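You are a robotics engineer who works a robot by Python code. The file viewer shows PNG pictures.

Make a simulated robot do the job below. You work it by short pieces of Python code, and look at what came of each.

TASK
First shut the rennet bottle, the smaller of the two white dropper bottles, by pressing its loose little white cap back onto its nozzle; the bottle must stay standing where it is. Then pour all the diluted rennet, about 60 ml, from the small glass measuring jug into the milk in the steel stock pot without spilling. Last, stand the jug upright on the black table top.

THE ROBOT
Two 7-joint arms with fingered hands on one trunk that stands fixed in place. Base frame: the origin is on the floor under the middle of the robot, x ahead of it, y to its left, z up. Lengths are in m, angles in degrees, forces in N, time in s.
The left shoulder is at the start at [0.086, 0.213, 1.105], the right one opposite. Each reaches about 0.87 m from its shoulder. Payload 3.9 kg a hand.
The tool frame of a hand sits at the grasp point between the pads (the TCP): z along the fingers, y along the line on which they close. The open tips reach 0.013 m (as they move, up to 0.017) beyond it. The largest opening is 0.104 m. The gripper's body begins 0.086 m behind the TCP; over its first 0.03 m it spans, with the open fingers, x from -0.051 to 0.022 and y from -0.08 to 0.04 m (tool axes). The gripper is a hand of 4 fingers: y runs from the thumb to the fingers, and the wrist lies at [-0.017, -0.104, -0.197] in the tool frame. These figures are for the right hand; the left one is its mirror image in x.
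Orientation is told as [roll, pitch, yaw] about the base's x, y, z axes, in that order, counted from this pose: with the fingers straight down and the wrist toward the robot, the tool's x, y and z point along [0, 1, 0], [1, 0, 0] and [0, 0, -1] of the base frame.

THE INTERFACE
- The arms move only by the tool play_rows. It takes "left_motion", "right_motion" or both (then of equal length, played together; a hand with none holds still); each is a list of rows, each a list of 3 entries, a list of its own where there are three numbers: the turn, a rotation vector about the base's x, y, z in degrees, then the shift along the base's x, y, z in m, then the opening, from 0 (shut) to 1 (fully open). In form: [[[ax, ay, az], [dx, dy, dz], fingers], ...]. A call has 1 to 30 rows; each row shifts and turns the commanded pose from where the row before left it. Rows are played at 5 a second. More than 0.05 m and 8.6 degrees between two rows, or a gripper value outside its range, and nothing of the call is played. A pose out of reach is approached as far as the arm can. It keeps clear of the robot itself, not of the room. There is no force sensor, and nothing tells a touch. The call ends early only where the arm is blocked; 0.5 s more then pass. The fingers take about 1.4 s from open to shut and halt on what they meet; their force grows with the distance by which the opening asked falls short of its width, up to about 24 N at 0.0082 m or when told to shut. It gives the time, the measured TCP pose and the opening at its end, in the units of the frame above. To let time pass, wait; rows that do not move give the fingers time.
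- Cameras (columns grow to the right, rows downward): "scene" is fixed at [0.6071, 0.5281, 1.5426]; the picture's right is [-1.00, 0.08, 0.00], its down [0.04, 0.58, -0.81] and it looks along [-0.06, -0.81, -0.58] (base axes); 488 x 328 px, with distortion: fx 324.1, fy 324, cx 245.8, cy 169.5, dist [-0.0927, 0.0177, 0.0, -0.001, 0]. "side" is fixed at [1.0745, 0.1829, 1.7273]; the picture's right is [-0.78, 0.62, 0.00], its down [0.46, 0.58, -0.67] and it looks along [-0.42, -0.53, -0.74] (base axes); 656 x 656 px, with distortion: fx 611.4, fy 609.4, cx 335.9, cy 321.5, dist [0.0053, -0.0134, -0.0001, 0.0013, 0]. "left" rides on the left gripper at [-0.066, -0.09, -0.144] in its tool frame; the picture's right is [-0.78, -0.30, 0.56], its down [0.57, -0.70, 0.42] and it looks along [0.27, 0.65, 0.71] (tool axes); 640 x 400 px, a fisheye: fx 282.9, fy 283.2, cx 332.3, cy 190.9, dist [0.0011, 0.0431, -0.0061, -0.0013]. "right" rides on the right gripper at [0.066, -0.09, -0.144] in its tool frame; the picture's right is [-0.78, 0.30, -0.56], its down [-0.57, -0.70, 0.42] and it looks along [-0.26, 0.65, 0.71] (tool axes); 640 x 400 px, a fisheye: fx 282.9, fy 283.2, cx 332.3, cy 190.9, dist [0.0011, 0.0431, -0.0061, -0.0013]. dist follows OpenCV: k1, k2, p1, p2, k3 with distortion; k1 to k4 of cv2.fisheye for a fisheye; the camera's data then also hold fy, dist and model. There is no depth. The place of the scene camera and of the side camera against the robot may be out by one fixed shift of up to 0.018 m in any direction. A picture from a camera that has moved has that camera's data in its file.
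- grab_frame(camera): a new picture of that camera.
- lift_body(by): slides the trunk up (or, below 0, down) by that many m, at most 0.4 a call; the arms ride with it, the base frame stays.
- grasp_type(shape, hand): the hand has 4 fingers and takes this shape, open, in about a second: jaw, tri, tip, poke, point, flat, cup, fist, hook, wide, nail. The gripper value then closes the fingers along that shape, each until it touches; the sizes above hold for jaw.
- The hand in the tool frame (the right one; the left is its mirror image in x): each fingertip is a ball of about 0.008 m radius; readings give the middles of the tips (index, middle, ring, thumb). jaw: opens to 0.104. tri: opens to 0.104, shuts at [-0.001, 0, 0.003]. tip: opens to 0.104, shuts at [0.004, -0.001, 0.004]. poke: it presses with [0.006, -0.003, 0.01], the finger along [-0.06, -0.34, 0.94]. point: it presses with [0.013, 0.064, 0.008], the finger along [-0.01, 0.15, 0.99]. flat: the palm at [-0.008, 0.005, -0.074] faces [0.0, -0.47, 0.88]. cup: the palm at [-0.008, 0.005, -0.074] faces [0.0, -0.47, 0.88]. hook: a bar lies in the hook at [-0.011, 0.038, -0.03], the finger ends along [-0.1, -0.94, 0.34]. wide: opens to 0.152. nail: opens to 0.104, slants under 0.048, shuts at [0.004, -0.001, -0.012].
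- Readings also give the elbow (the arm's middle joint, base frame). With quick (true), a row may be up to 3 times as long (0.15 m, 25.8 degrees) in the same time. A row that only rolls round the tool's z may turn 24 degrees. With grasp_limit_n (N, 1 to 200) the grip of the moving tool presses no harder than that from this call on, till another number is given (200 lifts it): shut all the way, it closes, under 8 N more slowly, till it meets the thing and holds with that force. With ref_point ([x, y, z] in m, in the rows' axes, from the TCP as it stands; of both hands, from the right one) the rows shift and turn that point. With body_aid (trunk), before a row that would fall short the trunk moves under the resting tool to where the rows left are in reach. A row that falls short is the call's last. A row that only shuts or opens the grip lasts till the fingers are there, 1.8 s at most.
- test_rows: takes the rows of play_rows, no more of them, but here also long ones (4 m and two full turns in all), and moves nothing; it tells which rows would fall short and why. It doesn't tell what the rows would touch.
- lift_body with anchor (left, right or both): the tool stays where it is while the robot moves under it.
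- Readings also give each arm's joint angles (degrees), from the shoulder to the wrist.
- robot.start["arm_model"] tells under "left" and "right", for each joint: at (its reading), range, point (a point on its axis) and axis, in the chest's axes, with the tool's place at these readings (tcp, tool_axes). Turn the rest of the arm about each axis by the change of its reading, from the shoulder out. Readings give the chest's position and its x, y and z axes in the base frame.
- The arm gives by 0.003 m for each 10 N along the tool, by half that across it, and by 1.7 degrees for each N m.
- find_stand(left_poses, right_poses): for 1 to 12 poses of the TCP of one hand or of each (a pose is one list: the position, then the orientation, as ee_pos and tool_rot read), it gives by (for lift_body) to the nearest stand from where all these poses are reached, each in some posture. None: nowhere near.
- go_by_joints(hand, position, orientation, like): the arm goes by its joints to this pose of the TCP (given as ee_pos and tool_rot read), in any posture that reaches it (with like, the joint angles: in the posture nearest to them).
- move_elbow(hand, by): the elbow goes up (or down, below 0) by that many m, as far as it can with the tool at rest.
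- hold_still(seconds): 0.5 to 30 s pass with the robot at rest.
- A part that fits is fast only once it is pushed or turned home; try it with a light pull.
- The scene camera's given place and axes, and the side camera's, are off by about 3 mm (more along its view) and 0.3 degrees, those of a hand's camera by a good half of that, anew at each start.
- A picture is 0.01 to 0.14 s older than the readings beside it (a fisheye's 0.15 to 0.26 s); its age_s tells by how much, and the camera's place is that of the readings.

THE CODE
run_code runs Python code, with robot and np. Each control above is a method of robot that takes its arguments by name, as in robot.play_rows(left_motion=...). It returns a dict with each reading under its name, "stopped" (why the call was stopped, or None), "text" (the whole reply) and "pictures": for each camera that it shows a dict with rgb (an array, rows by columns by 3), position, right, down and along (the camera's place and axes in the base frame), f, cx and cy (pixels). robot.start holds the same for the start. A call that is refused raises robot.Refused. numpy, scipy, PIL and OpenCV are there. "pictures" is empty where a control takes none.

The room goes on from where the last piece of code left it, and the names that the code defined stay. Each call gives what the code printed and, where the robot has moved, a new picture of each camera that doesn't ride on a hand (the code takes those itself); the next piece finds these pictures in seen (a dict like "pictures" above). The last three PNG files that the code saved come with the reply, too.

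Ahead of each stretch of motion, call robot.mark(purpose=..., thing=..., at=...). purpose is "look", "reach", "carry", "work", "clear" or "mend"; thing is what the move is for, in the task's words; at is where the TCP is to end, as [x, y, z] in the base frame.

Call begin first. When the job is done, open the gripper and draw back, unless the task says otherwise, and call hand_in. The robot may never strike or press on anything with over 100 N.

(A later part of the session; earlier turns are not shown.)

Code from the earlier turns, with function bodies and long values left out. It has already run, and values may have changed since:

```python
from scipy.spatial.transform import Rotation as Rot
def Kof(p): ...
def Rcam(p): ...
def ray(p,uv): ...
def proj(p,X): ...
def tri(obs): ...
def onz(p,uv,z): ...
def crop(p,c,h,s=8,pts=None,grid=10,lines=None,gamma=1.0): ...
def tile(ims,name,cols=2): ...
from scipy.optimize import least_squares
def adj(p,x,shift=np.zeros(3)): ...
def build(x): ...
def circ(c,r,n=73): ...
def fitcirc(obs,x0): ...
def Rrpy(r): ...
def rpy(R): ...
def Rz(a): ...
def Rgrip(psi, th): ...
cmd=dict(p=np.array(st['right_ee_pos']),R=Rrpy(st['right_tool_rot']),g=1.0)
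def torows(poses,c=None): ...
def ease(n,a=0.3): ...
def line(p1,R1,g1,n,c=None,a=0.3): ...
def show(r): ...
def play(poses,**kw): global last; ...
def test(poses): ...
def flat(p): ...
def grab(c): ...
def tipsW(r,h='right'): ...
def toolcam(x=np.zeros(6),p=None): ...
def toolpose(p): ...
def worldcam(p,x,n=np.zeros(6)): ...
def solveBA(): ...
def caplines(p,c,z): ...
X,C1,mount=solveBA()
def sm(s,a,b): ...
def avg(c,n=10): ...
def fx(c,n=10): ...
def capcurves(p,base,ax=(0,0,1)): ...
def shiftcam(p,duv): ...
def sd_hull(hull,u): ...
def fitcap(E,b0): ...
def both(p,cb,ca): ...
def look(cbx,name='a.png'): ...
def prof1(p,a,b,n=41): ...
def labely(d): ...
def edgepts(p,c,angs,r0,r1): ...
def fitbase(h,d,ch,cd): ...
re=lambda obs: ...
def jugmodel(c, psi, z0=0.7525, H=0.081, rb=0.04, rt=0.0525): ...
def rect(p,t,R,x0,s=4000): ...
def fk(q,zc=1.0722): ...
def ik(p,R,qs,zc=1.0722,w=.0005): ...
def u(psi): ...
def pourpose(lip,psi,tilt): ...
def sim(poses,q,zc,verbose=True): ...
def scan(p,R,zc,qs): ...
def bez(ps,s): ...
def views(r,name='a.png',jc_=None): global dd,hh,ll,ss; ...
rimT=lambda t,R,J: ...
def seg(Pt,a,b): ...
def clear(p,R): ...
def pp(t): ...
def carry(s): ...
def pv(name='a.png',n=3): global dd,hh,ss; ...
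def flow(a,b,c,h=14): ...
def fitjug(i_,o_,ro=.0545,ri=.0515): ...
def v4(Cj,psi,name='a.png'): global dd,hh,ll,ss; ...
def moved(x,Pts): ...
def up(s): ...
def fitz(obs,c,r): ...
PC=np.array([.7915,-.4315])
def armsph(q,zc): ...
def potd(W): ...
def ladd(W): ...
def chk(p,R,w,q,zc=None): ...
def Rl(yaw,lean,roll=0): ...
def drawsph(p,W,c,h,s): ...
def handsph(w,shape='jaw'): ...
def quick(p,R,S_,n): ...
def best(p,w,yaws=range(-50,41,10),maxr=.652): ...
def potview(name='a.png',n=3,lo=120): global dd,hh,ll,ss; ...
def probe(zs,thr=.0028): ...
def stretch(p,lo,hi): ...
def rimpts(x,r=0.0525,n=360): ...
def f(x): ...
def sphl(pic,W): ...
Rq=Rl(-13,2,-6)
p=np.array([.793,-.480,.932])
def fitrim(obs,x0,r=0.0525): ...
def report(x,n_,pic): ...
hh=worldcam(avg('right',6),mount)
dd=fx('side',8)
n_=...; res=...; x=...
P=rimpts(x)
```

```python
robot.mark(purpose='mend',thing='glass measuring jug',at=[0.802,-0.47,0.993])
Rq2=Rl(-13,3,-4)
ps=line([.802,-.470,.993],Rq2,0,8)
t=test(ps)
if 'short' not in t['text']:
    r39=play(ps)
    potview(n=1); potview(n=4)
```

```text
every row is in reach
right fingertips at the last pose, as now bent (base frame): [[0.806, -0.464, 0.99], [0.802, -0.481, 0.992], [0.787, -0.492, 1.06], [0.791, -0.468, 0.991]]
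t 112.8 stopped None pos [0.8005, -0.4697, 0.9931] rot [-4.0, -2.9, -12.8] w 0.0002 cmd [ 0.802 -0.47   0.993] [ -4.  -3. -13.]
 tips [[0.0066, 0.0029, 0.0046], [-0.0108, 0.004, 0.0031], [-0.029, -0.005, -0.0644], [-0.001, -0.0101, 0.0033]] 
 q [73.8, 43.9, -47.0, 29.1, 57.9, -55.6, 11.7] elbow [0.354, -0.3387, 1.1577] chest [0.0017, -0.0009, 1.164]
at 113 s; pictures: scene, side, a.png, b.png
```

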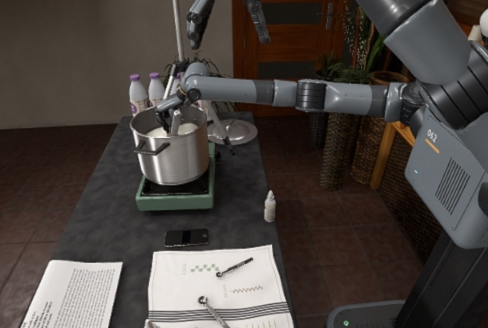

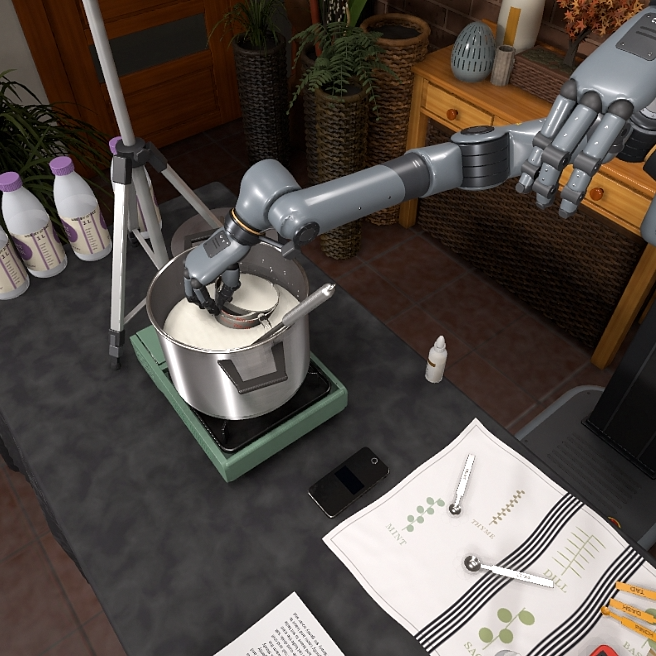

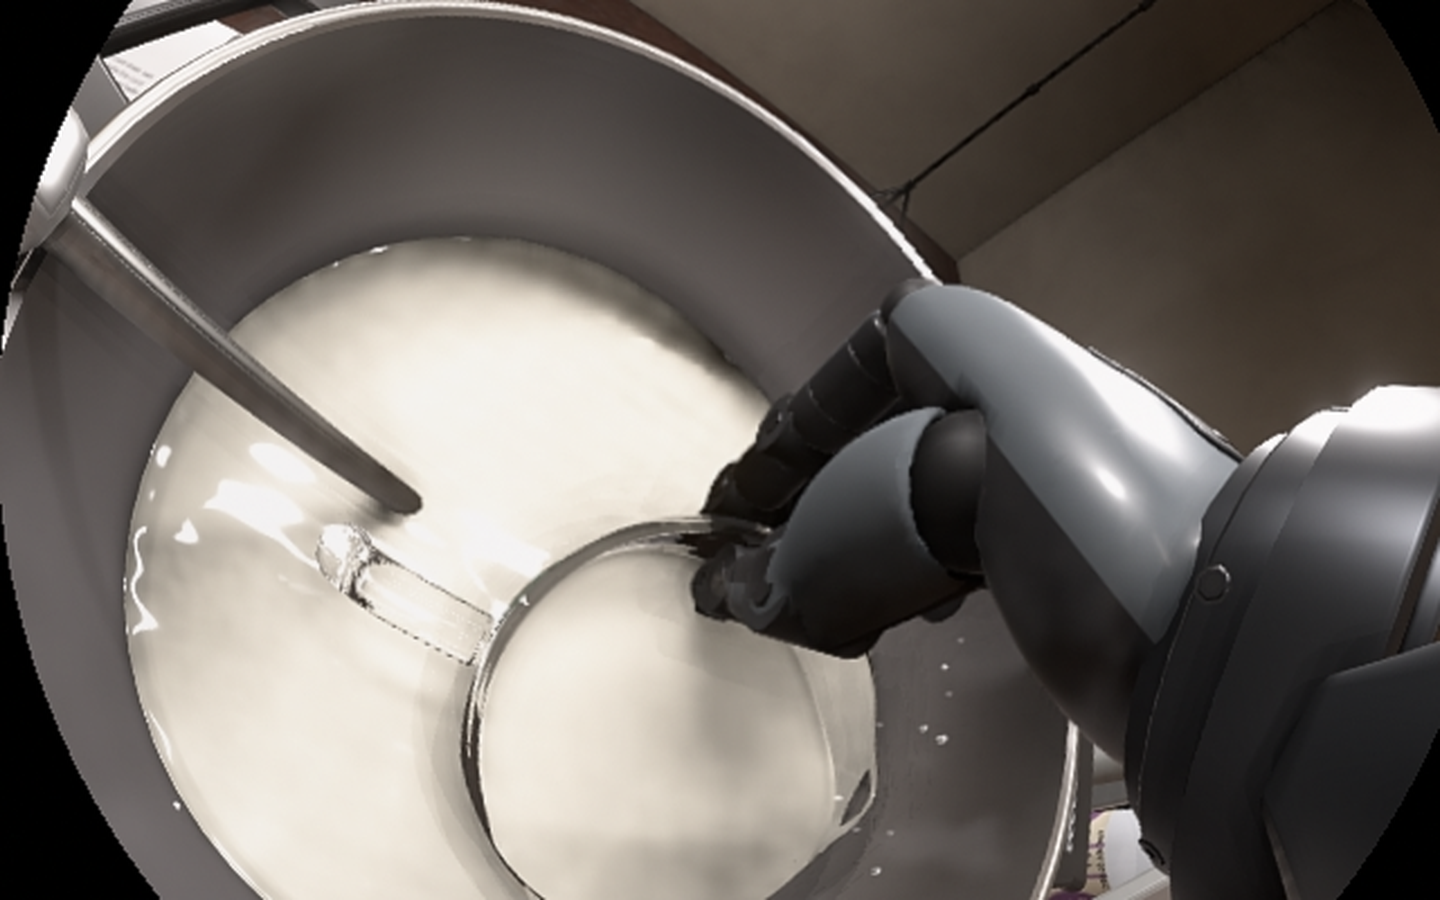

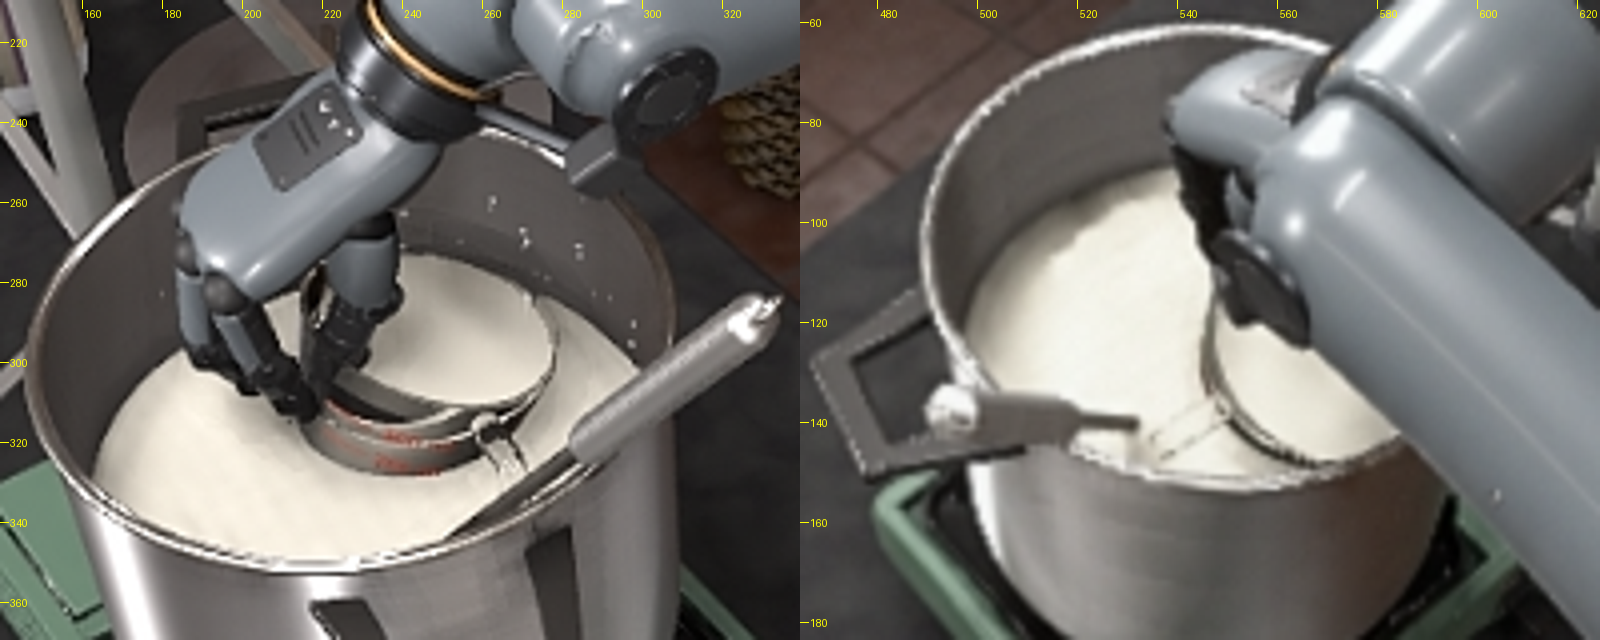

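```python
hh=worldcam(avg('right',6),mount); dd=fx('side',8); hA=hh
x,n_,res=fitrim([(hh,[(235,258),(262,241),(289,232),(316,230),(342,234),(216,285),(207,322),(215,365),(232,395),(389,300)]),(dd,[(217,296),(221,309),(233,316),(250,318),(270,312),(277,300),(272,283)])],[.745,-.46,1.005,0,-.2])
print(res.round(1)); cT,nT=report(x,n_,hh); P=rimpts(x)
tile([crop(hh,(270,300),(150,100),3,grid=20,lines=[proj(hh,P)]),crop(dd,(245,300),(60,40),8,grid=20,lines=[proj(dd,P)])],'a.png',2)
kn=tri([(hh,(152,245)),(dd,(268,326))]) if 'tri' in globals() else None
print(kn)
print(onz(hh,(152,245),x[2]-.012), onz(hh,(213,285),x[2]-.008))
```

```text
[ 1.   2.3  1.  -1.6 -5.4  1.   0.8 -0.1 -3.5  2.5  1.3 -3.  -2.1 -0.4 -1.2 -1.1  0.7]
centre [ 0.747  -0.4586  1.0004] n [-0.171  0.32   0.932] tilt 21.3 | tool: c [-0.0009 -0.054  -0.0088] n [ 0.209 -0.186 -0.96 ] swing 11.0 side 12.0 depth 0.0218 r 0.0478
(array([ 0.7604, -0.373 ,  0.9966]), [array([ 1.2, -0.6]), array([0.4, 0.1])])
[ 0.7623 -0.3725  0.9884] [ 0.7543 -0.4066  0.9924]
at 113 s; pictures: a.png
```

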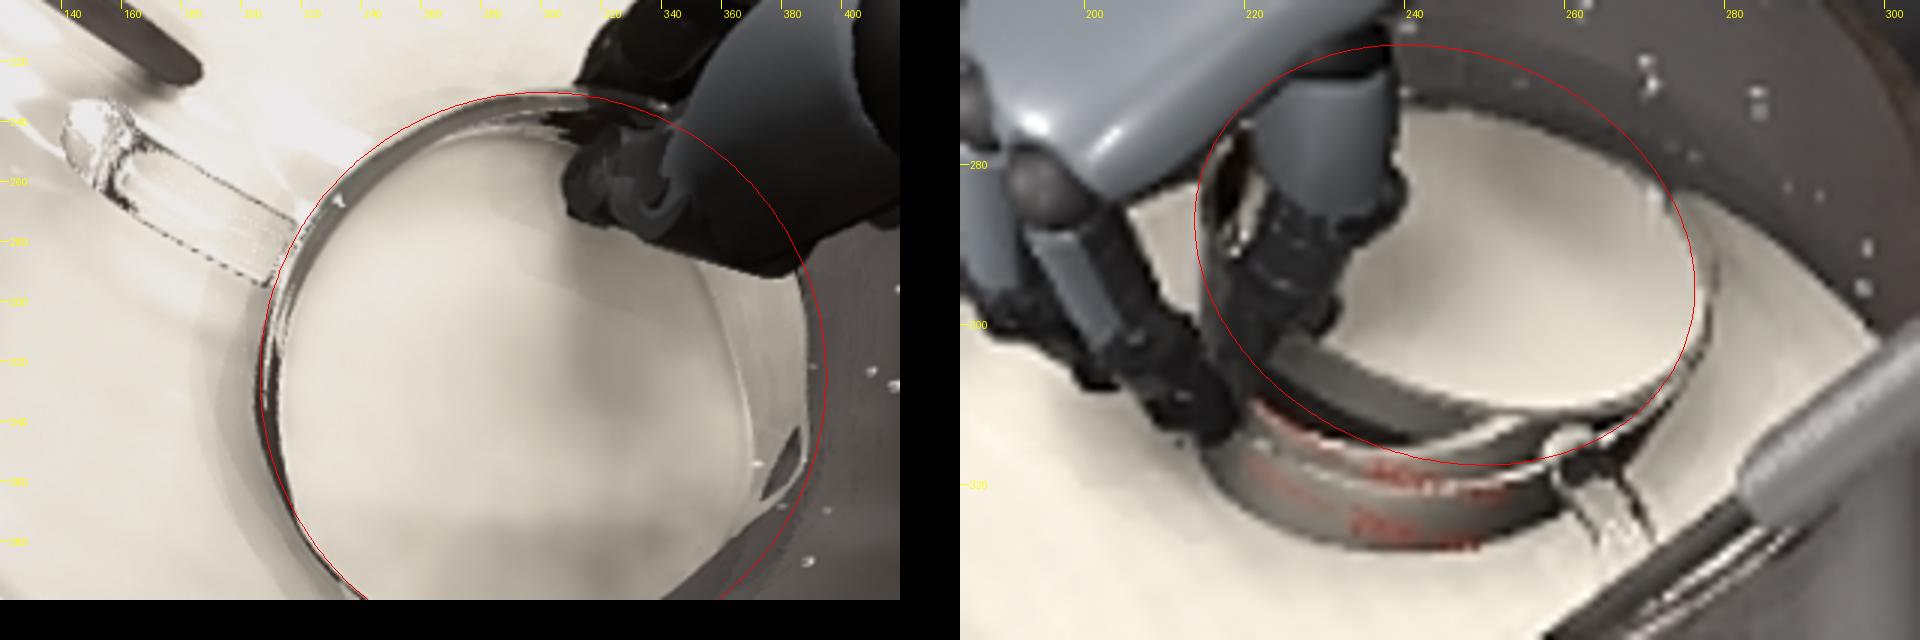

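```python
for r_ in (0.0525,0.05,0.048):
    x,n_,res=fitrim([(hh,[(232,262),(258,243),(289,233),(316,231),(340,235),(217,281),(207,310),(208,345),(216,372),(232,397)]),(dd,[(215,283),(216,297),(222,309),(233,315.5),(248,317),(262,314),(273,307),(278,296),(272,284),(258,276)])],[.745,-.46,1.005,0,-.2],r_)
    print(r_,res.round(1),res.std()); cT,nT=report(x,n_,hh)
    if r_==0.05: P=rimpts(x,r_); keep=(x,n_,cT,nT)
tile([crop(hh,(270,300),(150,100),3,grid=20,lines=[proj(hh,P)]),crop(dd,(245,300),(60,40),8,grid=20,lines=[proj(dd,P)])],'a.png',2)
```

```text
0.0525 [ 1.4  2.1  1.6 -1.3 -4.8  0.2  0.1  0.6 -1.3 -4.   0.4 -0.5 -3.4 -3.  -0.8  0.6  0.  -1.4  0.5  4. ] 2.0936602249689957
centre [ 0.7465 -0.4591  0.9989] n [-0.216  0.245  0.945] tilt 19.1 | tool: c [-0.0013 -0.0545 -0.0074] n [ 0.124 -0.213 -0.969] swing 12.4 side 7.1 depth 0.0219 r 0.048
0.05 [ 2.2  2.4  1.2 -1.9 -5.3  1.   0.4 -0.  -2.5 -5.6 -2.  -2.5 -4.  -2.7  0.1  1.  -0.5 -1.7  1.7  6.6] 2.8135300130186827
centre [ 0.7467 -0.4543  1.0043] n [-0.136  0.378  0.916] tilt 23.7 | tool: c [ 0.0029 -0.055  -0.0131] n [ 0.274 -0.166 -0.948] swing 9.9 side 15.9 depth 0.0259 r 0.0484
0.048 [ 0.4  0.3  0.5 -0.6 -1.8  0.   0.8  1.1 -1.7 -5.8 -4.4 -3.1 -2.3  0.7  3.7  2.8 -0.3 -1.5  3.4 10.2] 3.2915186867571014
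centre [ 0.7498 -0.4449  1.0114] n [0.109 0.674 0.73 ] tilt 43.1 | tool: c [ 0.0123 -0.0537 -0.0207] n [ 0.63  -0.002 -0.777] swing 0.2 side 39.0 depth 0.0277 r 0.0509
at 113 s; pictures: a.png
```

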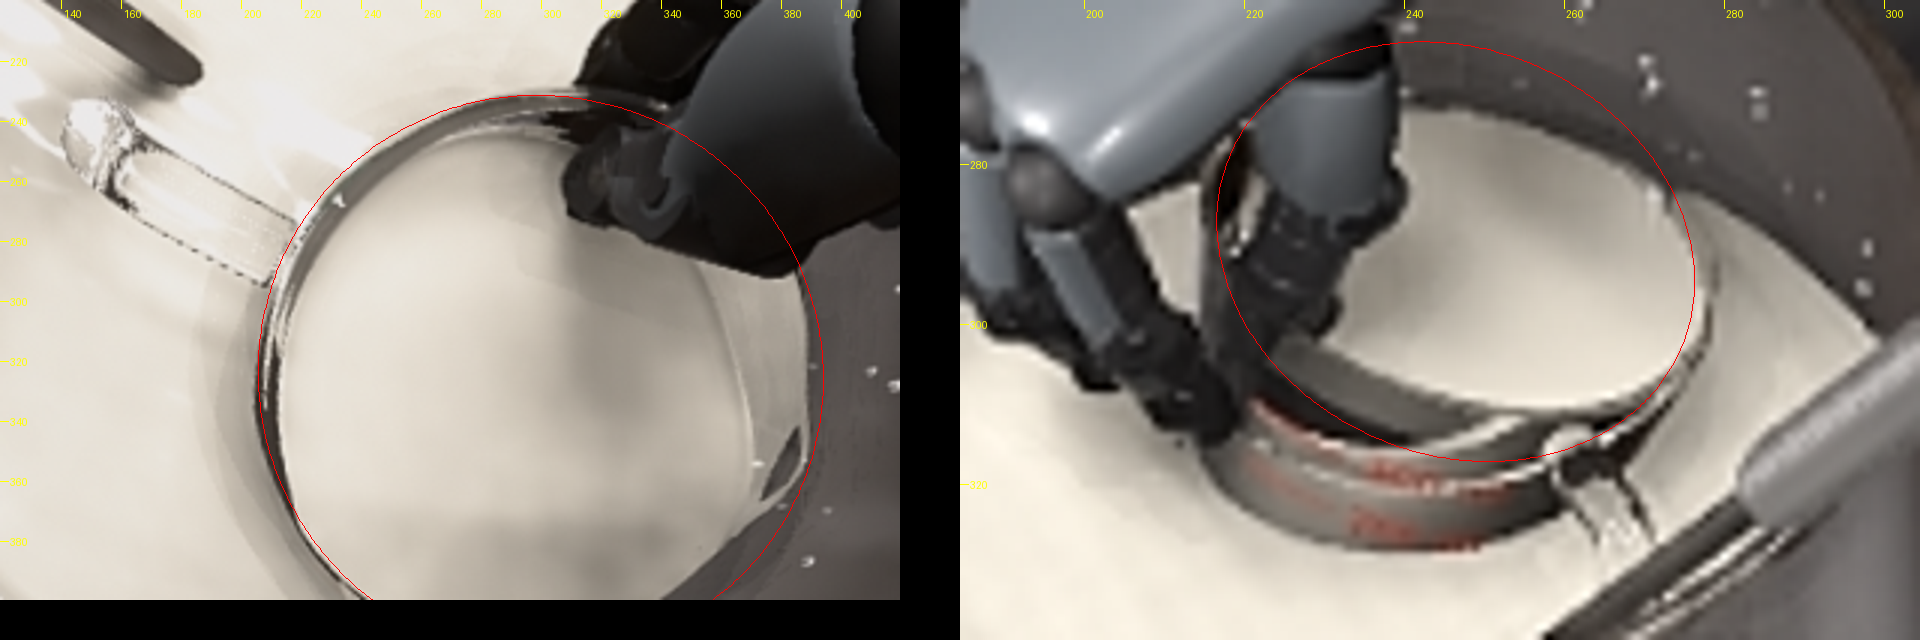

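```python
obs=[(hh,[(232,262),(258,243),(289,233),(316,231),(340,235),(217,281),(207,310),(208,345),(216,372),(232,397)]),(dd,[(215,283),(216,297),(222,309),(233,315.5),(248,317),(262,314),(273,307),(278,296),(272,284),(258,276)])]
for r_ in (0.054,0.056,0.058):
    x,n_,res=fitrim(obs,[.745,-.46,1.0,0,-.2],r_)
    print(r_,res.round(1),res.std()); cT,nT=report(x,n_,hh)
crop(hh,(290,300),(130,100),7,grid=20).save('a.png'); crop(dd,(245,300),(45,36),18,grid=10).save('b.png')
```

```text
0.054 [ 0.8  1.7  1.7 -0.8 -4.1 -0.3 -0.1  0.9 -0.5 -3.1  1.7  0.5 -2.8 -2.8 -0.7  0.8  0.4 -1.2  0.1  3.1] 1.8025668799595744
centre [ 0.7464 -0.4613  0.9964] n [-0.244  0.209  0.947] tilt 18.7 | tool: c [-0.0034 -0.0542 -0.0047] n [ 0.084 -0.232 -0.969] swing 13.5 side 4.8 depth 0.0201 r 0.0479
0.056 [ 0.1  1.1  1.7 -0.2 -3.  -1.  -0.2  1.4  0.4 -1.8  3.4  1.8 -2.1 -2.4 -0.4  1.3  1.1 -1.1 -0.4  2.4] 1.6442046818964606
centre [ 0.7463 -0.4642  0.9935] n [-0.276  0.184  0.943] tilt 19.4 | tool: c [-0.006  -0.0538 -0.0015] n [ 0.051 -0.258 -0.965] swing 15.0 side 3.0 depth 0.0182 r 0.0481
0.058 [-0.7  0.3  1.3  0.4 -1.4 -1.4 -0.3  1.9  1.1 -1.   4.9  2.2 -2.  -2.1  0.3  2.3  1.9 -1.1 -0.8  2.2] 1.768079127612537
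centre [ 0.7458 -0.4668  0.9913] n [-0.318  0.202  0.926] tilt 22.1 | tool: c [-0.0085 -0.0539  0.0008] n [ 0.061 -0.304 -0.951] swing 17.7 side 3.5 depth 0.018 r 0.0483
at 113 s; pictures: a.png, b.png
```

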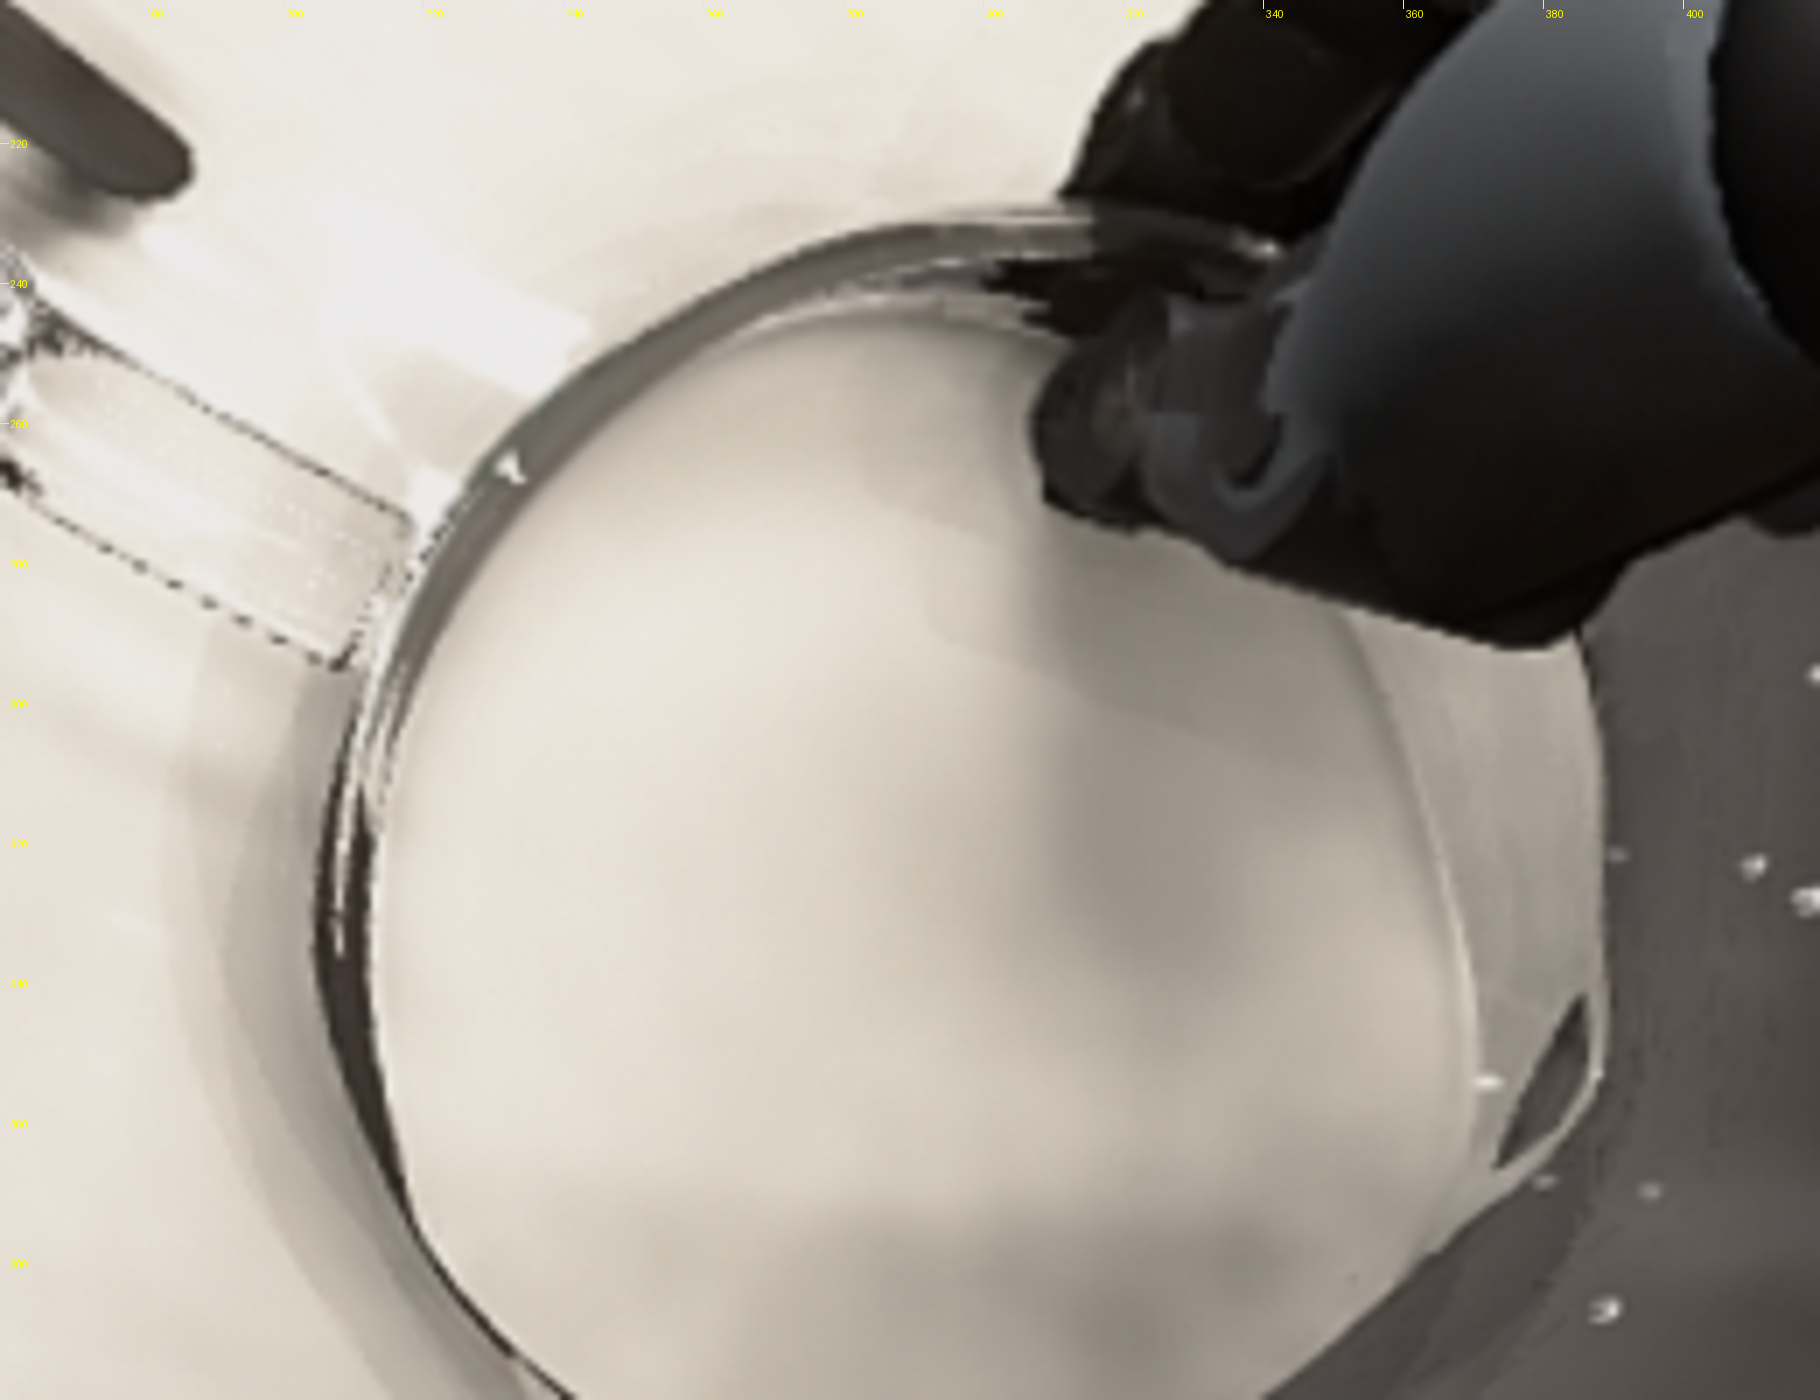

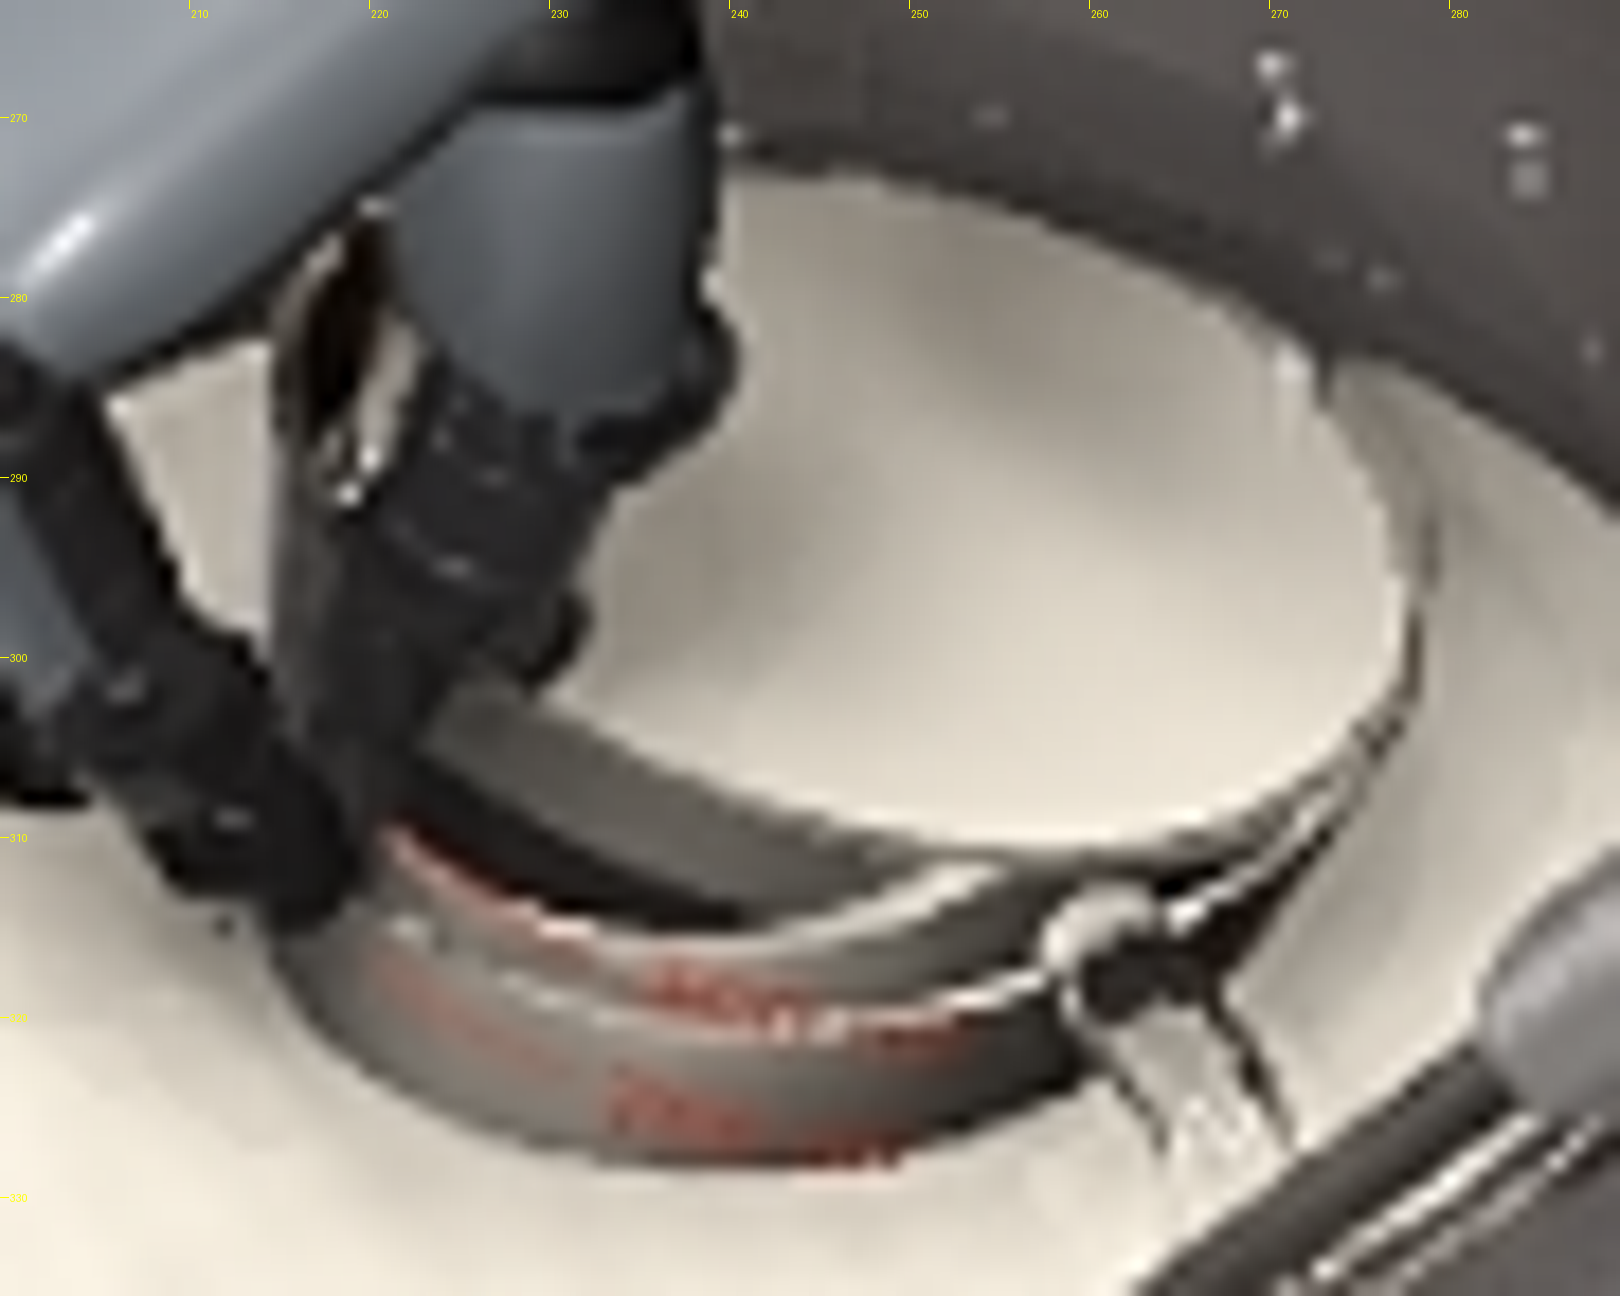

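```python
obs=[(hh,[(232,263),(258,244),(289,233),(316,231),(340,235),(217,283),(208,310),(209,345),(217,372),(232,394)]),(dd,[(215.5,287),(229,303),(240,308.5),(250,311),(262,310.5),(272,307),(278,297),(273,285),(258,275.5)])]
x,n_,res=fitrim(obs,[.745,-.46,1.005,0,-.2],0.0525); print(res.round(1),res.std()); cT,nT=report(x,n_,hh)
tA,RA=toolpose(hh)
hT=RA.T@(np.array([.7604,-.373,.9966])-tA)-cT; hT-=nT*(hT@nT); print('handle dir',hT,np.linalg.norm(hT)); hT/=np.linalg.norm(hT)
def jugsph(cT,nT,hT):
    b=np.cross(nT,hT); S=[]
    for h,r in ((.081,.052),(.055,.046),(.03,.041),(.004,.034)):
        for a in np.linspace(0,2*np.pi,24,endpoint=False): S.append((*(cT+nT*(h-.083)+r*(np.cos(a)*hT+np.sin(a)*b)),.003))
    for h,r in ((.073,.06),(.073,.073),(.068,.085),(.046,.087),(.024,.088)): S.append((*(cT+nT*(h-.083)+r*hT),.007))
    S.append((*(cT-.063*hT),.003)); return np.array(S)
def swung(J,deg):
    pin=np.array([-.001,-.003,.004]); Q=Rot.from_euler('x',-deg,degrees=True).as_matrix(); J=J.copy(); J[:,:3]=pin+(J[:,:3]-pin)@Q.T; return J
JS=jugsph(cT,nT,hT); print('swing sign check',(Rot.from_euler('x',-20,degrees=True).as_matrix()@nT).round(2),nT.round(2))
def jchk(p,R,J=None):
    J=JS if J is None else J
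    W=np.c_[p+J[:,:3]@R.T,J[:,3]]; lip=W[:24][W[:24,2].argmin(),:3]
    return dict(jpot=potd(W).min().round(3),jlad=ladd(W).min().round(3),lip=lip.round(3),lipr=np.linalg.norm(lip[:2]-PC).round(3),low=W[:,2].min().round(3))
print(jchk(cmd['p'],cmd['R']))
S_,n=handsph(.008)
for lean in (10,20,30,40,50,60,70,80,90):
    b=None
    for z in np.arange(1.0,1.26,.01):
        c_=[]
        for x_ in (.80,.815,.83,.845):
            p=np.array([x_,-.47,z]); R=Rl(-13,lean,-3); c,d_=quick(p,R,S_,n); j=jchk(p,R); j2=jchk(p,R,swung(JS,25))
            if c>.022 and d_<.645 and min(j['jpot'],j2['jpot'])>.012 and j['lip'][2]>.98: c_.append((x_,round(c,3),round(d_,3),j))
        if c_: print(lean,round(z,2),[c[:3] for c in c_],c_[-1][3]); break
```

```text
[-0.9  0.6  1.3  0.6 -1.3 -1.5 -0.3  1.8  0.6 -1.  -0.3 -0.  -0.1 -0.1  0.3 -0.2 -1.1 -0.8  1.2] 0.9019922094299266
centre [ 0.7447 -0.459   1.0018] n [-0.359  0.132  0.924] tilt 22.5 | tool: c [-0.0019 -0.0561 -0.0103] n [-0.016 -0.328 -0.944] swing 19.2 side -0.9 depth 0.031 r 0.0455
handle dir [ 0.0875 -0.0036 -0.0002] 0.08759340240871433
swing sign check [-0.02 -0.63 -0.78] [-0.02 -0.33 -0.94]
{'jpot': np.float64(0.009), 'jlad': np.float64(0.003), 'lip': array([ 0.704, -0.438,  0.979]), 'lipr': np.float64(0.088), 'low': np.float64(0.915)}
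10 1.03 [(0.815, np.float64(0.022), np.float64(0.64))] {'jpot': np.float64(0.014), 'jlad': np.float64(0.006), 'lip': array([ 0.715, -0.451,  1.004]), 'lipr': np.float64(0.079), 'low': np.float64(0.945)}
20 1.03 [(0.815, np.float64(0.026), np.float64(0.611))] {'jpot': np.float64(0.015), 'jlad': np.float64(0.008), 'lip': array([ 0.721, -0.453,  0.986]), 'lipr': np.float64(0.073), 'low': np.float64(0.938)}
30 1.05 [(0.815, np.float64(0.029), np.float64(0.588))] {'jpot': np.float64(0.015), 'jlad': np.float64(0.018), 'lip': array([ 0.73 , -0.455,  0.99 ]), 'lipr': np.float64(0.066), 'low': np.float64(0.954)}
40 1.1 [(0.8, np.float64(0.058), np.float64(0.556))] {'jpot': np.float64(0.019), 'jlad': np.float64(0.042), 'lip': array([ 0.726, -0.457,  1.026]), 'lipr': np.float64(0.07), 'low': np.float64(1.002)}
50 1.11 [(0.8, np.float64(0.061), np.float64(0.546))] {'jpot': np.float64(0.023), 'jlad': np.float64(0.048), 'lip': array([ 0.74 , -0.461,  1.024]), 'lipr': np.float64(0.059), 'low': np.float64(1.014)}
60 1.12 [(0.8, np.float64(0.048), np.float64(0.543))] {'jpot': np.float64(0.023), 'jlad': np.float64(0.054), 'lip': array([ 0.755, -0.464,  1.025]), 'lipr': np.float64(0.049), 'low': np.float64(1.025)}
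70 1.12 [(0.8, np.float64(0.024), np.float64(0.55))] {'jpot': np.float64(0.018), 'jlad': np.float64(0.06), 'lip': array([ 0.772, -0.468,  1.019]), 'lipr': np.float64(0.041), 'low': np.float64(1.019)}
80 1.16 [(0.8, np.float64(0.027), np.float64(0.558))] {'jpot': np.float64(0.039), 'jlad': np.float64(0.081), 'lip': array([ 0.789, -0.472,  1.056]), 'lipr': np.float64(0.041), 'low': np.float64(1.056)}
90 1.19 [(0.8, np.float64(0.022), np.float64(0.573))] {'jpot': np.float64(0.06), 'jlad': np.float64(0.104), 'lip': array([ 0.807, -0.476,  1.085]), 'lipr': np.float64(0.047), 'low': np.float64(1.085)}
at 113 s; pictures: none, as the robot has not moved
```

```python
from scipy.interpolate import PchipInterpolator as PCH
K=np.array([[3,.802,-.470,.993,-13,-4],[12,.808,-.473,1.018,-13,-4],[20,.811,-.472,1.04,-13,-3],[30,.810,-.468,1.07,-13,-3],[40,.805,-.462,1.10,-13,-2],[50,.80,-.455,1.12,-13,-1],[60,.795,-.45,1.135,-13,0],[70,.79,-.448,1.15,-13,0],[80,.785,-.445,1.175,-13,0],[90,.78,-.445,1.20,-13,0]])
pk=PCH(K[:,0],K[:,1:])
def dp(l):
    k=pk(l); return (k[:3],Rl(k[3],l,k[4]),0.0)
q=np.array(r39['right_joint angles'])
for l in range(3,91,6):
    p,R,_=dp(l); c=chk(p,R,.008,q); q=c['q'].astype(float); j=jchk(p,R); j2=jchk(p,R,swung(JS,20))
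    print(l,c['q'],c['err'],c['fing'],c['hand'],c['arm'],c['lad'],'|',j['jpot'],j['jlad'],j['lip'],j['lipr'],'|',j2['jpot'],j2['jlad'])
t=test([dp(l) for l in np.linspace(3,75,25)[1:]])
```

```text
3 [ 76  42 -49  23  60 -54   9] 0.0 0.018 0.035 0.076 0.061 | 0.009 0.003 [ 0.704 -0.438  0.979] 0.088 | 0.007 0.001
9 [ 68  50 -46  42  54 -53  20] 0.0 0.018 0.046 0.07 0.067 | 0.008 -0.007 [ 0.71  -0.441  0.985] 0.082 | 0.007 -0.006
15 [ 64  54 -44  52  49 -49  26] 0.0 0.023 0.06 0.068 0.072 | 0.009 0.002 [ 0.712 -0.455  0.991] 0.083 | 0.009 0.002
21 [ 59  57 -42  59  43 -45  33] 0.0 0.027 0.062 0.066 0.077 | 0.011 0.013 [ 0.718 -0.455  0.998] 0.077 | 0.011 0.012
27 [ 55  59 -40  65  36 -42  39] 0.0 0.033 0.066 0.065 0.081 | 0.013 0.023 [ 0.722 -0.454  1.006] 0.072 | 0.014 0.021
33 [ 51  60 -37  69  28 -39  45] 0.0 0.044 0.07 0.065 0.085 | 0.018 0.03 [ 0.727 -0.452  1.015] 0.068 | 0.017 0.03
39 [ 47  60 -32  73  19 -36  51] 0.0 0.06 0.074 0.066 0.091 | 0.027 0.037 [ 0.731 -0.45   1.025] 0.063 | 0.021 0.038
45 [ 43  58 -27  75   9 -32  56] 0.0 0.073 0.073 0.062 0.094 | 0.033 0.036 [ 0.735 -0.447  1.031] 0.058 | 0.028 0.044
51 [ 39  54 -21  75  -3 -28  60] 0.0 0.085 0.07 0.057 0.096 | 0.038 0.037 [ 0.741 -0.445  1.035] 0.052 | 0.033 0.045
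57 [ 36  48 -13  75 -14 -23  63] 0.0 0.089 0.065 0.05 0.099 | 0.041 0.038 [ 0.747 -0.444  1.038] 0.046 | 0.036 0.047
63 [ 34  40  -4  73 -27 -17  63] 0.0 0.087 0.06 0.043 0.099 | 0.045 0.042 [ 0.754 -0.444  1.042] 0.04 | 0.04 0.051
69 [ 35  28   8  72 -38  -8  58] 0.0 0.086 0.055 0.037 0.098 | 0.05 0.047 [ 0.761 -0.445  1.047] 0.033 | 0.046 0.057
75 [ 37  18  19  71 -43   1  49] 0.0 0.089 0.054 0.033 0.096 | 0.058 0.055 [ 0.768 -0.446  1.059] 0.027 | 0.059 0.066
81 [ 41  12  27  70 -43   9  40] 0.0 0.094 0.053 0.029 0.093 | 0.068 0.065 [ 0.776 -0.447  1.073] 0.022 | 0.068 0.077
87 [ 44   9  33  68 -41  16  33] 0.0 0.1 0.048 0.024 0.088 | 0.077 0.075 [ 0.784 -0.449  1.088] 0.02 | 0.077 0.088
every row is in reach
right fingertips at the last pose, as now bent (base frame): [[0.792, -0.44, 1.165], [0.788, -0.457, 1.166], [0.718, -0.461, 1.174], [0.786, -0.447, 1.152]]
at 113 s; pictures: scene, side
```

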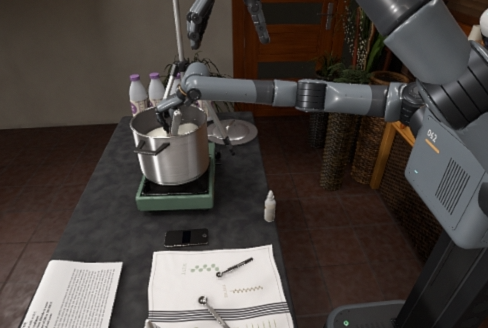

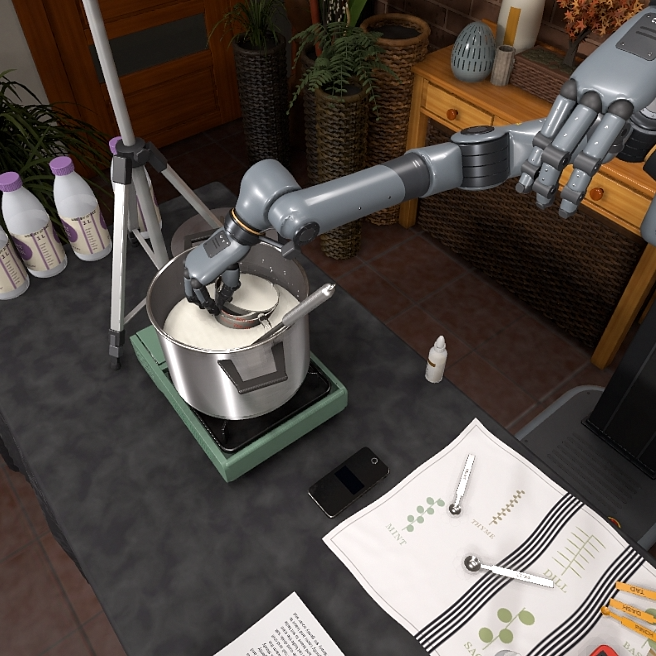

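```python
for z,lean in ((1.005,5),(1.02,8),(1.035,13),(1.05,20),(1.07,29)):
    b=(-1,)
    for x_ in np.arange(.795,.822,.003):
        for y_ in np.arange(-.48,-.44,.004):
            for yaw in (-13,-10,-7,-4):
                p=np.array([x_,y_,z]); R=Rl(yaw,lean,-4); j=jchk(p,R)
                sc_=min(j['jpot'],j['jlad'],.018)-.0002*abs(yaw+13)
                if sc_>b[0]:
                    c,d_=quick(p,R,S_,n)
                    if d_<.648 and c>.012: b=(sc_,p.round(3),yaw,round(c,3),round(d_,3),j)
    print(z,lean,b)
```

```text
1.005 5 (np.float64(0.0124), array([ 0.795, -0.448,  1.005]), -10, np.float64(0.042), np.float64(0.63), {'jpot': np.float64(0.013), 'jlad': np.float64(0.013), 'lip': array([ 0.696, -0.421,  0.987]), 'lipr': np.float64(0.096), 'low': np.float64(0.925)})
1.02 8 (np.float64(0.0112), array([ 0.795, -0.444,  1.02 ]), -4, np.float64(0.05), np.float64(0.623), {'jpot': np.float64(0.013), 'jlad': np.float64(0.014), 'lip': array([ 0.695, -0.428,  0.997]), 'lipr': np.float64(0.097), 'low': np.float64(0.937)})
1.035 13 (np.float64(0.012), array([ 0.819, -0.472,  1.035]), -13, np.float64(0.022), np.float64(0.635), {'jpot': np.float64(0.015), 'jlad': np.float64(0.012), 'lip': array([ 0.725, -0.441,  1.003]), 'lipr': np.float64(0.067), 'low': np.float64(0.948)})
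1.05 20 (np.float64(0.018), array([ 0.819, -0.468,  1.05 ]), -13, np.float64(0.03), np.float64(0.614), {'jpot': np.float64(0.018), 'jlad': np.float64(0.02), 'lip': array([ 0.725, -0.451,  1.006]), 'lipr': np.float64(0.069), 'low': np.float64(0.958)})
1.07 29 (0.018, array([ 0.804, -0.46 ,  1.07 ]), -13, np.float64(0.046), np.float64(0.576), {'jpot': np.float64(0.019), 'jlad': np.float64(0.019), 'lip': array([ 0.718, -0.445,  1.012]), 'lipr': np.float64(0.075), 'low': np.float64(0.974)})
at 113 s; pictures: none, as the robot has not moved
```

```python
K=np.array([[0,.802,-.470,.993,-13,3,-4],[1,.799,-.461,1.005,-8,4,-4],[2,.800,-.461,1.024,-7,7,-4],[3,.806,-.464,1.042,-8,13,-4],[4,.810,-.465,1.058,-10,21,-3],[5,.808,-.463,1.078,-12,30,-3],[6,.805,-.459,1.10,-13,40,-2],[7,.80,-.454,1.12,-13,50,-1],[8,.795,-.45,1.135,-13,60,0],[9,.79,-.448,1.152,-13,70,0],[10,.785,-.445,1.177,-13,80,0],[11,.78,-.445,1.205,-13,90,0]])
pk=PCH(K[:,0],K[:,1:])
def dp(s):
    k=pk(s); return (k[:3],Rl(k[3],k[4],k[5]),0.0)
q=np.array(r39['right_joint angles'])
for s in np.arange(0,6.1,.5):
    p,R,_=dp(s); c=chk(p,R,.008,q); q=c['q'].astype(float); j=jchk(p,R); j2=jchk(p,R,swung(JS,12))
    print(s,c['q'],c['err'],c['fing'],c['hand'],c['arm'],c['lad'],'|',j['jpot'],j['jlad'],j['lip'],j['lipr'],'|',j2['jpot'],j2['jlad'])
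```

```text
0.0 [ 76  42 -49  23  60 -54   9] 0.0 0.018 0.035 0.076 0.061 | 0.009 0.003 [ 0.704 -0.438  0.979] 0.088 | 0.007 0.002
0.5 [ 73  45 -47  32  60 -56  10] 0.0 0.025 0.043 0.079 0.065 | 0.011 0.008 [ 0.7   -0.437  0.984] 0.091 | 0.01 0.007
1.0 [ 72  47 -46  37  60 -56   9] 0.0 0.028 0.05 0.085 0.066 | 0.011 0.009 [ 0.699 -0.438  0.989] 0.093 | 0.011 0.007
1.5 [ 71  49 -45  40  60 -56  10] 0.0 0.03 0.056 0.091 0.071 | 0.011 0.006 [ 0.699 -0.439  0.996] 0.093 | 0.011 0.002
2.0 [ 69  51 -45  44  59 -56  11] 0.0 0.034 0.064 0.095 0.078 | 0.012 0.0 [ 0.7   -0.44   1.003] 0.092 | 0.011 -0.004
2.5 [ 68  53 -44  47  57 -54  14] 0.0 0.035 0.071 0.097 0.083 | 0.012 -0.008 [ 0.704 -0.44   1.007] 0.088 | 0.012 -0.005
3.0 [ 66  54 -43  51  55 -52  18] 0.0 0.035 0.077 0.095 0.085 | 0.013 -0.003 [ 0.709 -0.441  1.01 ] 0.083 | 0.012 0.002
3.5 [ 63  56 -42  56  51 -49  22] 0.0 0.035 0.077 0.09 0.086 | 0.014 0.007 [ 0.711 -0.454  1.012] 0.083 | 0.014 0.009
4.0 [ 60  58 -41  60  47 -46  28] 0.0 0.036 0.076 0.084 0.086 | 0.015 0.015 [ 0.716 -0.453  1.013] 0.078 | 0.015 0.016
4.5 [ 57  59 -39  65  40 -43  34] 0.0 0.04 0.076 0.079 0.086 | 0.017 0.021 [ 0.719 -0.451  1.015] 0.075 | 0.016 0.02
5.0 [ 53  60 -37  68  33 -41  41] 0.0 0.046 0.075 0.074 0.086 | 0.02 0.027 [ 0.723 -0.449  1.018] 0.071 | 0.018 0.025
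5.5 [ 50  60 -34  71  25 -39  47] 0.0 0.055 0.075 0.07 0.087 | 0.025 0.031 [ 0.727 -0.448  1.022] 0.067 | 0.021 0.031
6.0 [ 46  59 -31  73  17 -36  52] 0.0 0.064 0.074 0.066 0.09 | 0.03 0.034 [ 0.731 -0.446  1.026] 0.062 | 0.026 0.036
at 113 s; pictures: none, as the robot has not moved
```

```python
K=np.array([[0,.802,-.470,.993,-13,3,-4],[1,.798,-.459,1.007,-6,3,-4],[2,.796,-.456,1.035,-3,4,-4],[3,.797,-.458,1.062,-4,8,-4],[4,.803,-.462,1.080,-7,18,-3],[5,.806,-.461,1.092,-11,29,-3],[6,.805,-.458,1.105,-13,40,-2],[7,.80,-.454,1.12,-13,50,-1],[8,.795,-.45,1.135,-13,60,0],[9,.79,-.448,1.152,-13,70,0],[10,.785,-.445,1.177,-13,80,0],[11,.78,-.445,1.205,-13,90,0]])
pk=PCH(K[:,0],K[:,1:])
q=np.array(r39['right_joint angles'])
for s in np.arange(0,6.1,.4):
    p,R,_=dp(s); c=chk(p,R,.008,q); q=c['q'].astype(float); j=jchk(p,R); j2=jchk(p,R,swung(JS,12))
    print(round(s,1),c['q'],c['err'],c['fing'],c['hand'],c['arm'],c['lad'],'|',j['jpot'],j['jlad'],j['lip'],j['lipr'],'|',j2['jpot'],j2['jlad'])
```

```text
0.0 [ 76  42 -49  23  60 -54   9] 0.0 0.018 0.035 0.076 0.061 | 0.009 0.003 [ 0.704 -0.438  0.979] 0.088 | 0.007 0.002
0.4 [ 74  44 -47  30  61 -56   8] 0.0 0.024 0.042 0.08 0.065 | 0.011 0.008 [ 0.7   -0.438  0.983] 0.091 | 0.009 0.007
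0.8 [ 73  46 -46  33  62 -57   6] 0.0 0.029 0.049 0.088 0.064 | 0.01 0.012 [ 0.698 -0.439  0.989] 0.094 | 0.011 0.01
1.2 [ 73  47 -46  34  63 -58   4] 0.0 0.032 0.056 0.097 0.067 | 0.009 0.013 [ 0.696 -0.44   0.997] 0.096 | 0.011 0.009
1.6 [ 74  48 -45  36  64 -58   3] 0.0 0.037 0.065 0.108 0.072 | 0.009 0.011 [ 0.695 -0.441  1.008] 0.097 | 0.011 0.005
2.0 [ 74  49 -45  37  64 -59   3] 0.0 0.042 0.075 0.119 0.078 | 0.008 0.009 [ 0.694 -0.442  1.019] 0.098 | 0.011 0.001
2.4 [ 73  50 -44  40  63 -59   4] 0.0 0.044 0.084 0.127 0.086 | 0.008 0.006 [ 0.695 -0.442  1.029] 0.097 | 0.011 -0.003
2.8 [ 72  52 -43  44  62 -59   7] 0.0 0.045 0.093 0.133 0.093 | 0.009 0.006 [ 0.696 -0.442  1.036] 0.096 | 0.012 -0.001
3.2 [ 70  54 -42  48  60 -58  10] 0.0 0.045 0.101 0.134 0.1 | 0.01 0.007 [ 0.698 -0.442  1.041] 0.094 | 0.013 0.005
3.6 [ 67  56 -41  54  58 -55  14] 0.0 0.046 0.104 0.129 0.105 | 0.013 0.011 [ 0.701 -0.455  1.041] 0.094 | 0.016 0.013
4.0 [ 63  58 -40  59  54 -51  20] 0.0 0.048 0.102 0.12 0.104 | 0.016 0.018 [ 0.706 -0.454  1.04 ] 0.088 | 0.018 0.022
4.4 [ 60  60 -39  64  48 -48  27] 0.0 0.051 0.098 0.11 0.1 | 0.02 0.024 [ 0.712 -0.452  1.038] 0.083 | 0.02 0.027
4.8 [ 57  60 -38  67  40 -44  34] 0.0 0.054 0.094 0.098 0.095 | 0.024 0.03 [ 0.717 -0.449  1.035] 0.077 | 0.023 0.03
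5.2 [ 53  61 -36  70  33 -42  40] 0.0 0.058 0.089 0.087 0.092 | 0.027 0.033 [ 0.722 -0.448  1.033] 0.072 | 0.025 0.032
5.6 [ 50  60 -33  72  25 -39  46] 0.0 0.063 0.084 0.078 0.09 | 0.029 0.034 [ 0.727 -0.446  1.032] 0.067 | 0.027 0.035
6.0 [ 46  59 -30  74  17 -36  51] 0.0 0.068 0.079 0.07 0.09 | 0.032 0.034 [ 0.731 -0.445  1.031] 0.062 | 0.029 0.038
at 113 s; pictures: none, as the robot has not moved
```

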